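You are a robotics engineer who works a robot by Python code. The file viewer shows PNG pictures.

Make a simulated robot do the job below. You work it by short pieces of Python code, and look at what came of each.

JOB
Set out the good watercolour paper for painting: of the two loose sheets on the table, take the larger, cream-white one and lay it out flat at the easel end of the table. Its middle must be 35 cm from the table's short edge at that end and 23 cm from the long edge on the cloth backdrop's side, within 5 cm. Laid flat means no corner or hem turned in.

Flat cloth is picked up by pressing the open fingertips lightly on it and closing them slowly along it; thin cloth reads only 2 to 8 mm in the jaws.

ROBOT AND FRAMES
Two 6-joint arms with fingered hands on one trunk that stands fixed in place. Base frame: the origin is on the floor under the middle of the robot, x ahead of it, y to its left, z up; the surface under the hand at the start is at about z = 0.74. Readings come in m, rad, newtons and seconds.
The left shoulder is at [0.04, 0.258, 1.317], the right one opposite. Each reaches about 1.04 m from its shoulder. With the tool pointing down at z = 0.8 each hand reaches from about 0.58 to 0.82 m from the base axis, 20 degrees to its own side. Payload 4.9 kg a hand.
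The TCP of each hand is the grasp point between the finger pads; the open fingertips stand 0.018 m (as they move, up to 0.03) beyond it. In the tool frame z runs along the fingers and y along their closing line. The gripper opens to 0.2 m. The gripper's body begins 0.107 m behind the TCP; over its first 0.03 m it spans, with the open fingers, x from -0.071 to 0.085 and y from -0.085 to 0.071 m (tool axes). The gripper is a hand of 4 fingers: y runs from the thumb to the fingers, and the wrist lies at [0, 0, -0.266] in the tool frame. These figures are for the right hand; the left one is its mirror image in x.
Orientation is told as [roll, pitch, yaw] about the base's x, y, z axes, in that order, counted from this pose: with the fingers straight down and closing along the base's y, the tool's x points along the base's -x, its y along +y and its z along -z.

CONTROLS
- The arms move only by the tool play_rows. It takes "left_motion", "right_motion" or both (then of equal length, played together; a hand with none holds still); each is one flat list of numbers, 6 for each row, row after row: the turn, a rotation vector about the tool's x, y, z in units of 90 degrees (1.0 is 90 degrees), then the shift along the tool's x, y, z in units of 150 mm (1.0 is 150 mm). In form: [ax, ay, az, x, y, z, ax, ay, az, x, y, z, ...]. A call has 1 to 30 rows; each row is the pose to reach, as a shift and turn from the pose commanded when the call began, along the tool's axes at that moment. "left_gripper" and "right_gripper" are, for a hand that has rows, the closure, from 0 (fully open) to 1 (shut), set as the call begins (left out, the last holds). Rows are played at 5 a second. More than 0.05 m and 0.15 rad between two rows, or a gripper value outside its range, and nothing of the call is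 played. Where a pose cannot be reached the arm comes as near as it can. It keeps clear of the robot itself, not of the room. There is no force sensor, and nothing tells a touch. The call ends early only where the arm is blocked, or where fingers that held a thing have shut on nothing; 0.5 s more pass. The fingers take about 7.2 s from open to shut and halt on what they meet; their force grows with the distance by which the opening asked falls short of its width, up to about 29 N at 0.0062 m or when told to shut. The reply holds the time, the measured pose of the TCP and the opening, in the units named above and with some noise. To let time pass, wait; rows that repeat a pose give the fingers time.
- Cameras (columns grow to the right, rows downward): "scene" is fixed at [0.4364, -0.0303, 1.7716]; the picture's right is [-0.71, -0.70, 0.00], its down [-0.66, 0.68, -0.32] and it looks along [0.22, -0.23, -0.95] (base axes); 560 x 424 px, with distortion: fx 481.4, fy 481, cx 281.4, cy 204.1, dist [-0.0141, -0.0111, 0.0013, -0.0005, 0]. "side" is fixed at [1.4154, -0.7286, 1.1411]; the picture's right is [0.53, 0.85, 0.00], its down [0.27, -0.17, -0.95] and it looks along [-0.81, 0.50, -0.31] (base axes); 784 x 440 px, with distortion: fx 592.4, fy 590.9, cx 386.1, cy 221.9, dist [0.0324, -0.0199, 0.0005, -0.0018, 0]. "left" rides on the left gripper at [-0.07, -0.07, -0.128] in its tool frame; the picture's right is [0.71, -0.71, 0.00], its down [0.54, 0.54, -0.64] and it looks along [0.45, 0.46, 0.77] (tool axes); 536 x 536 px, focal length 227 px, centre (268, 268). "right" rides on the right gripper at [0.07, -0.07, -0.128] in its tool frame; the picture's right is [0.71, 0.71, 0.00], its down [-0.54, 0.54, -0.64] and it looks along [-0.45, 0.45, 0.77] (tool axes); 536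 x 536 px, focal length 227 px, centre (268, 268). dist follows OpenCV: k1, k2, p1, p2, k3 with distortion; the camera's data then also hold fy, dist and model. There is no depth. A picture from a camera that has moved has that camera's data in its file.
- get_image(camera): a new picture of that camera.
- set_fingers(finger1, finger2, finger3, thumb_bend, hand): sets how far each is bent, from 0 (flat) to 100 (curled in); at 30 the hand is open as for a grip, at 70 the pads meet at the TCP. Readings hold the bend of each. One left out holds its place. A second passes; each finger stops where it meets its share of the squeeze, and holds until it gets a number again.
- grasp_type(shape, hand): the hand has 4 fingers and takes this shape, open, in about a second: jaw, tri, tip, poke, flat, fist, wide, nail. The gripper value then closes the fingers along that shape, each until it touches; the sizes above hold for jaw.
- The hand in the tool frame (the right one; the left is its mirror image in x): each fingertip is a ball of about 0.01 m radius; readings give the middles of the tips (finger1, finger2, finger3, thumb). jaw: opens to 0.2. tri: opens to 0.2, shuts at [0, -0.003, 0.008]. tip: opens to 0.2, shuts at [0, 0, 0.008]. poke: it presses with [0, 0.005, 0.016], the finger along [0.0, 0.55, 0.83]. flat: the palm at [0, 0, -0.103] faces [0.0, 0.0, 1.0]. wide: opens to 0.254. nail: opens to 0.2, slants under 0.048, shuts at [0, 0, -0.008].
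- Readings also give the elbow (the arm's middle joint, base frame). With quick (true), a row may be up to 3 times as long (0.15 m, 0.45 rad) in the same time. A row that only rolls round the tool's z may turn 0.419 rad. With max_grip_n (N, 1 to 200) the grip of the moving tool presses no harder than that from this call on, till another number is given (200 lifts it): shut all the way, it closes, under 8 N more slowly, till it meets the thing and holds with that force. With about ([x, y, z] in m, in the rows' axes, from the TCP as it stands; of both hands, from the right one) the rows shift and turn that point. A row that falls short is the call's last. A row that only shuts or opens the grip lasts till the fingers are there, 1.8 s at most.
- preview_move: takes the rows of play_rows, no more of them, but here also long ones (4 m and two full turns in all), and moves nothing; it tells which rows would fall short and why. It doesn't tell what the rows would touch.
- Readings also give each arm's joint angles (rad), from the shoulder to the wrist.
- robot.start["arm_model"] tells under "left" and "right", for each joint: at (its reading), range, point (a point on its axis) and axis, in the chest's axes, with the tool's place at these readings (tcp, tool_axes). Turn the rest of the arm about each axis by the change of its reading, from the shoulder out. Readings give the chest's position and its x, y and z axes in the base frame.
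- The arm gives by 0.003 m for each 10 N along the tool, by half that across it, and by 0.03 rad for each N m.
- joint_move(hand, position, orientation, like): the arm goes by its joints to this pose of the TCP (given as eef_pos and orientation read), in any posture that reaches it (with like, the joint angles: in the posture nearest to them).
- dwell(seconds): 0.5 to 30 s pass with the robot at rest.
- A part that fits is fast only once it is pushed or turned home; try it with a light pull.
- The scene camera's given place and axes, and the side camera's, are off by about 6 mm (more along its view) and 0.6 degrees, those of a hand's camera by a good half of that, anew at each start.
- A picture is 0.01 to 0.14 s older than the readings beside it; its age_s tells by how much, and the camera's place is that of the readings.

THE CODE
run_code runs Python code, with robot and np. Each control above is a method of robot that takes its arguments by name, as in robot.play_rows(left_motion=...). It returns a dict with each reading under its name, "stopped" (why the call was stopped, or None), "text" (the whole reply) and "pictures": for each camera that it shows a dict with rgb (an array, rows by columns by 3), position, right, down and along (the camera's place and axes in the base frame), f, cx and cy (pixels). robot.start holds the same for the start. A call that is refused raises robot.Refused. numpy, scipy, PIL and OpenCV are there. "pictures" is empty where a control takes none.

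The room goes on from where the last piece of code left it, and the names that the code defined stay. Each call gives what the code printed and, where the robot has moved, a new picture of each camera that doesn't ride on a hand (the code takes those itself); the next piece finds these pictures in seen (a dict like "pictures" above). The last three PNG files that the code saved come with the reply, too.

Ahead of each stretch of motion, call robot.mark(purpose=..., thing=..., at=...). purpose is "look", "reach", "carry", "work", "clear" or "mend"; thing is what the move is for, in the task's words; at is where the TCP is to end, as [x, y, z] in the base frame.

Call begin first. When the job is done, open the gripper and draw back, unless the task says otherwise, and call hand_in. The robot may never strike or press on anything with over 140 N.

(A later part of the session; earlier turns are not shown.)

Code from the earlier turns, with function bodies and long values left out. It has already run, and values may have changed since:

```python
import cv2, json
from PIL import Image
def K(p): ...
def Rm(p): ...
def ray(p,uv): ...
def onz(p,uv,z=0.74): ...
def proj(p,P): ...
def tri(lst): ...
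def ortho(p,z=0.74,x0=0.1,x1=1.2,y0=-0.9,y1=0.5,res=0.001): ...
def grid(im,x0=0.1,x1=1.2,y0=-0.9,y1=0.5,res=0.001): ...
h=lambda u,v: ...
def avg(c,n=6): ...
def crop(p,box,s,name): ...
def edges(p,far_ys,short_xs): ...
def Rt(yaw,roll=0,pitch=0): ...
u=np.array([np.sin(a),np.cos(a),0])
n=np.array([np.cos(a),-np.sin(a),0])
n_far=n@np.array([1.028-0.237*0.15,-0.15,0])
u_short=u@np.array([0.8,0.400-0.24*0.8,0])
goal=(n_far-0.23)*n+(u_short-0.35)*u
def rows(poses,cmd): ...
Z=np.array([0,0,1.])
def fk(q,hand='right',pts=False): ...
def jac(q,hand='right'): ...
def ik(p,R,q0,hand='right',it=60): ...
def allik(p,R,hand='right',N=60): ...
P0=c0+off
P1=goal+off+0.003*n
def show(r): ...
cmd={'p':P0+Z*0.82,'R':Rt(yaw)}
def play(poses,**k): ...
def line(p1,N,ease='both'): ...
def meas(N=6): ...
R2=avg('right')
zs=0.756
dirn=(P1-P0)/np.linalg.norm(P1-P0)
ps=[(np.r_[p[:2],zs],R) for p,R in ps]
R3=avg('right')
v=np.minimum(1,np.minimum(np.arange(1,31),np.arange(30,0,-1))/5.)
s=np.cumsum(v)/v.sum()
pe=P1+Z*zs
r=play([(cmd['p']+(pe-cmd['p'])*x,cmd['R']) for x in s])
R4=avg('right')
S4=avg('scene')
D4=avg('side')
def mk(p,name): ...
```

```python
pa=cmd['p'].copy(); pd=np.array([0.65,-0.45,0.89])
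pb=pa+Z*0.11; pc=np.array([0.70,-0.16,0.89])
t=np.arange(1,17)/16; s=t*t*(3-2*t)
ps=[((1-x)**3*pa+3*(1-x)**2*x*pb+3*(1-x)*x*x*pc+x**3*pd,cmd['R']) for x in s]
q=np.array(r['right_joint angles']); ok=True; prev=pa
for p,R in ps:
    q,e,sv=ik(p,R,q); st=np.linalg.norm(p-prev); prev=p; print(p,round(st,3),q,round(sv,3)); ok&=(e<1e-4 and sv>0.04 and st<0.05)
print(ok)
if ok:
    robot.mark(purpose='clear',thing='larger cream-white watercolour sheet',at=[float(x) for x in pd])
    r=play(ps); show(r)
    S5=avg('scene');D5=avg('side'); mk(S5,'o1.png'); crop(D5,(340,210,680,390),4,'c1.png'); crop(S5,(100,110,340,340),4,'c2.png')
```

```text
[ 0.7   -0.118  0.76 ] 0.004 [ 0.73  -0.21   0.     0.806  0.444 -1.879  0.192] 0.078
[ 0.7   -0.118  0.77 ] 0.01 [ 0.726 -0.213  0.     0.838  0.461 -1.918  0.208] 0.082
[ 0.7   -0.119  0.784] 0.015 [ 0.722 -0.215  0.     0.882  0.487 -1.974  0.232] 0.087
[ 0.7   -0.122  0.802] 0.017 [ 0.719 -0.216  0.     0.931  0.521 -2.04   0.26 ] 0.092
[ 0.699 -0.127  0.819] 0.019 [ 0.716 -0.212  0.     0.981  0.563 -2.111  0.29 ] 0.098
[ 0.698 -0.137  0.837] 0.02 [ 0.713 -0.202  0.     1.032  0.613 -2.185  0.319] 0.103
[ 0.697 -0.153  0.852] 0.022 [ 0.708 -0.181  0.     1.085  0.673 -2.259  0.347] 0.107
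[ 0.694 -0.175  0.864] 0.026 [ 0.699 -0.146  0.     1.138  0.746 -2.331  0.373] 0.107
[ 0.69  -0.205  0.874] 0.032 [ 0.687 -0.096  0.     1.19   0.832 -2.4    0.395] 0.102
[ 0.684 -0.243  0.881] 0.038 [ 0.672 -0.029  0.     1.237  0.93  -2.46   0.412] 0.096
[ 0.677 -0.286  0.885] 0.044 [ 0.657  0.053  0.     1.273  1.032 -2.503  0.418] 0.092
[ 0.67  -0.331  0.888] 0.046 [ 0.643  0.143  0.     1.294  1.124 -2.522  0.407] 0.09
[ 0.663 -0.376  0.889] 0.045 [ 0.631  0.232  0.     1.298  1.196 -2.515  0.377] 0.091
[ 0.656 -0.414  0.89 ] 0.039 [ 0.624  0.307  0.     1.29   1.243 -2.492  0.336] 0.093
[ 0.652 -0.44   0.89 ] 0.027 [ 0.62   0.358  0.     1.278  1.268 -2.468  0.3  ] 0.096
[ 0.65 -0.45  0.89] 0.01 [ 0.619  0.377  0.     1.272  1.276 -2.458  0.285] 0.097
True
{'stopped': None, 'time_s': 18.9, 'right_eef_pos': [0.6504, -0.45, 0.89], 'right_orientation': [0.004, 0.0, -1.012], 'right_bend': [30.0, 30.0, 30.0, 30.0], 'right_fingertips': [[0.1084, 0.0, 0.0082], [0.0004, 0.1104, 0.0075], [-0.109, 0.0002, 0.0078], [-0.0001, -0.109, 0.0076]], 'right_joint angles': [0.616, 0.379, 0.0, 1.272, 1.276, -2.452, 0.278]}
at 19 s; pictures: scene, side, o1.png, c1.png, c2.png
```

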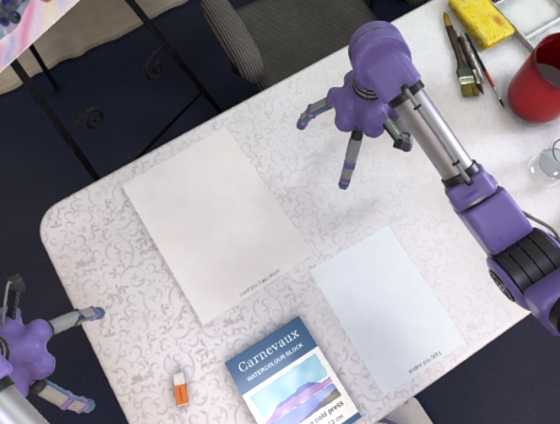

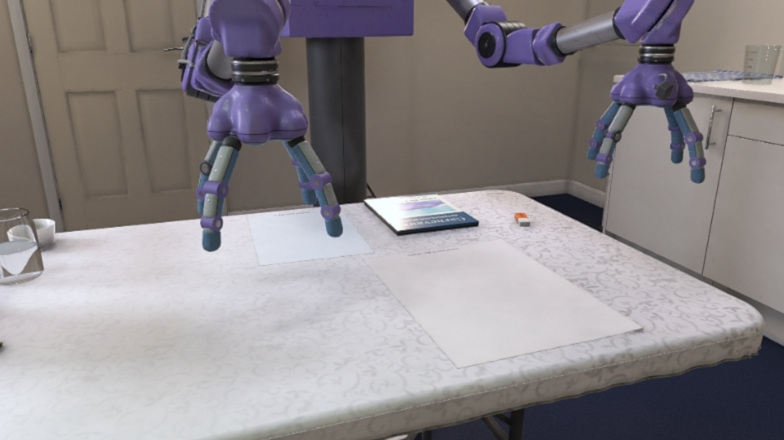

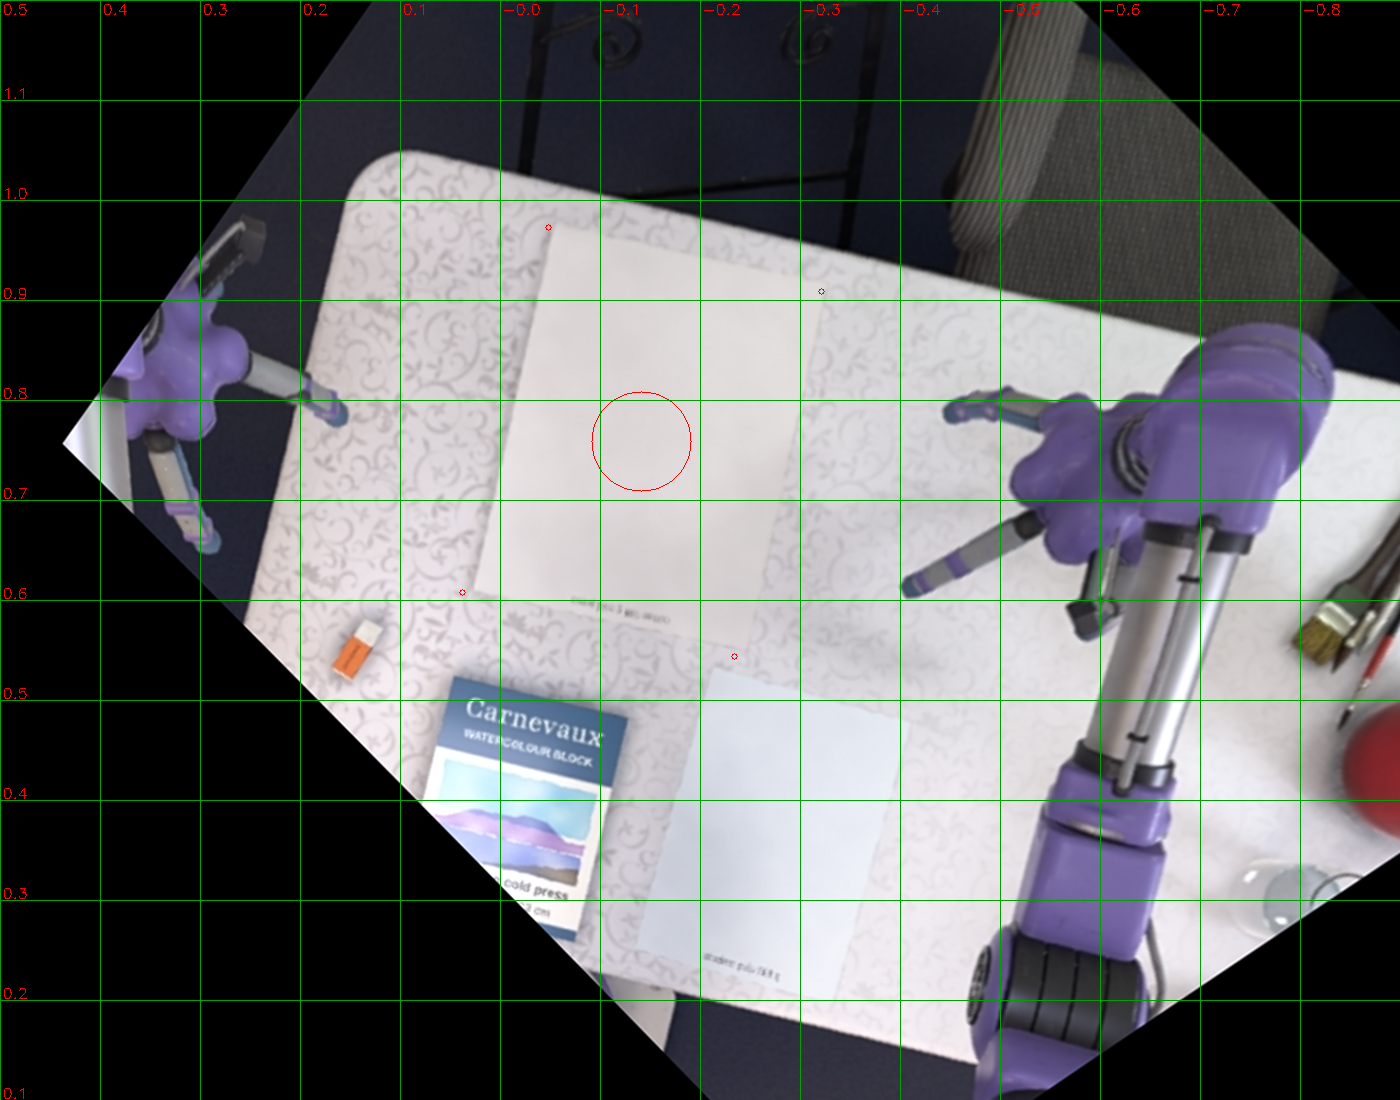

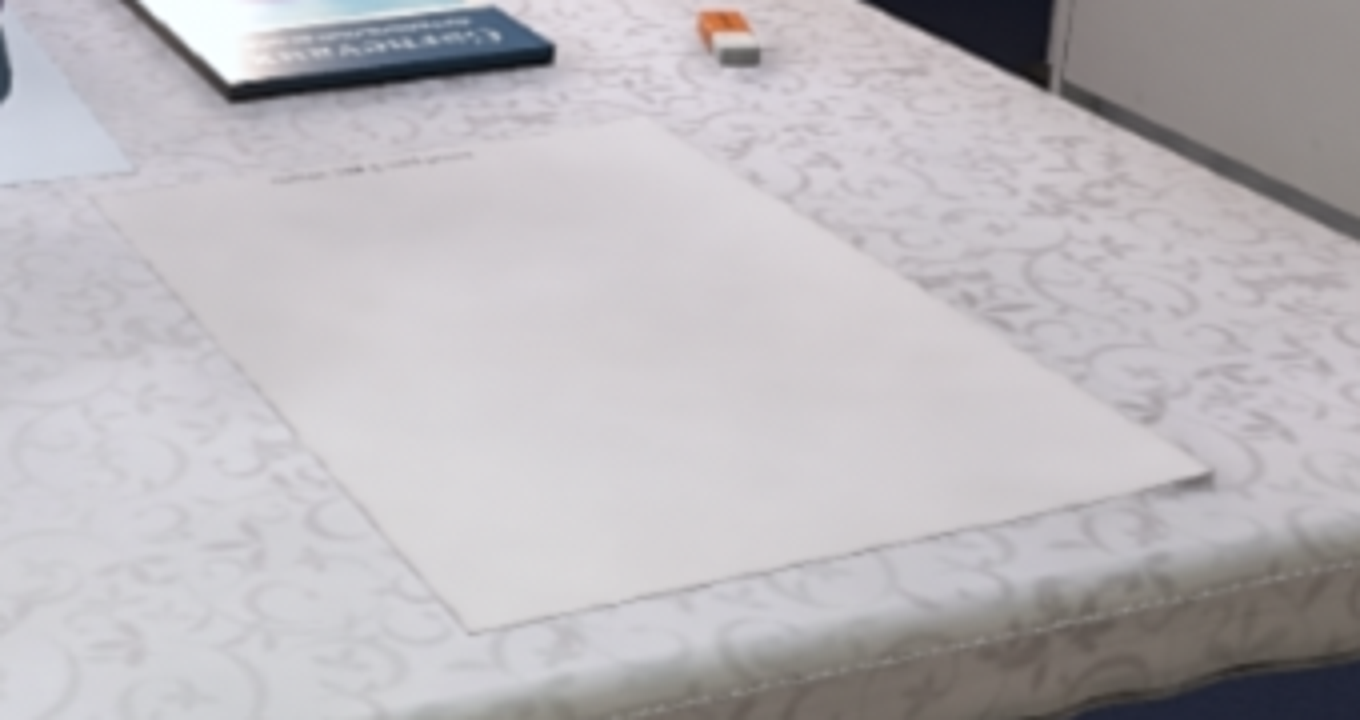

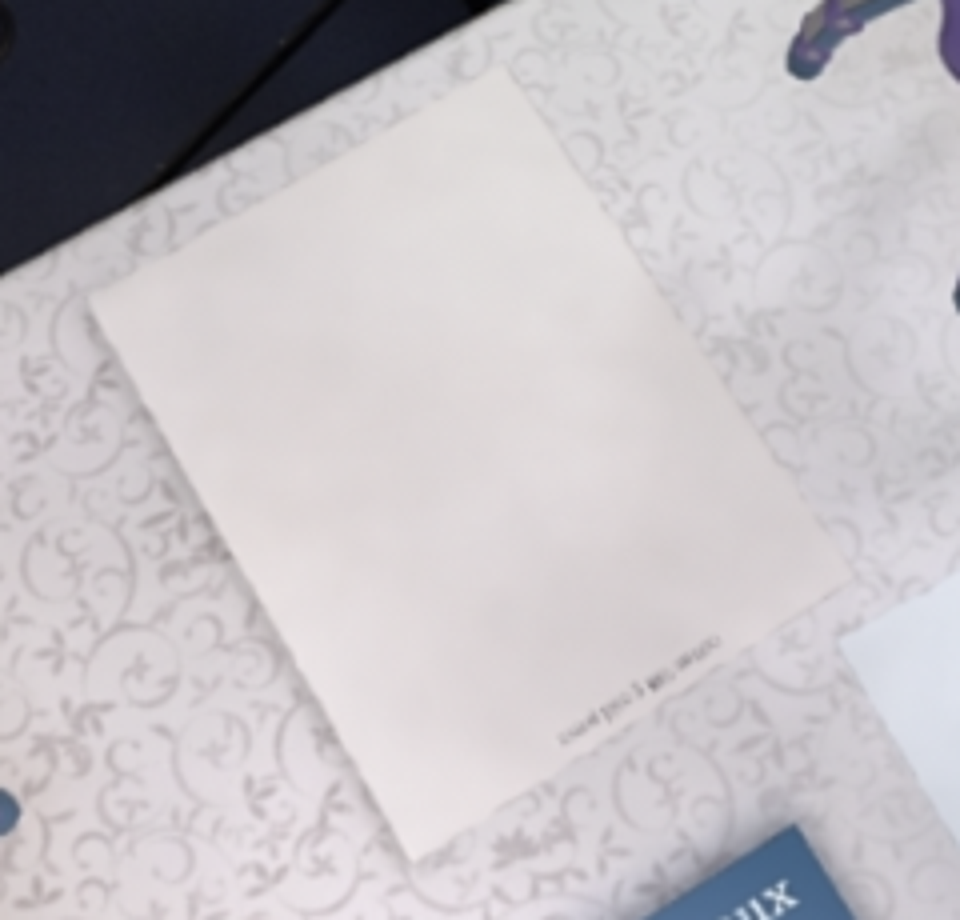

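```python
f=lambda o,x,y:np.array([o[0]+(x+.5)/4-.5,o[1]+(y+.5)/4-.5])
sc=[(88,298),(413,864),(853,576),(505,62)]; sd=[(1213,471),(648,117),(88,196),(470,633)]
C=np.array([tri([(S5,f((100,110),*p)),(D5,f((340,210),*q))])[0] for p,q in zip(sc,sd)])
m=C.mean(0); print(C,'sides',np.linalg.norm(C-np.roll(C,1,0),axis=1)); print('from short edge',u_short-u@m,'from backdrop edge',n_far-n@m)
```

```text
[[ 0.978 -0.052  0.747]
 [ 0.61   0.029  0.747]
 [ 0.55  -0.246  0.743]
 [ 0.918 -0.324  0.741]] sides [0.279 0.376 0.281 0.376]
from short edge 0.3550055983851901 from backdrop edge 0.2226449800202971
at 19 s; pictures: none, as the robot has not moved
```

Request:
hand_in()

```text
Handed in.
```

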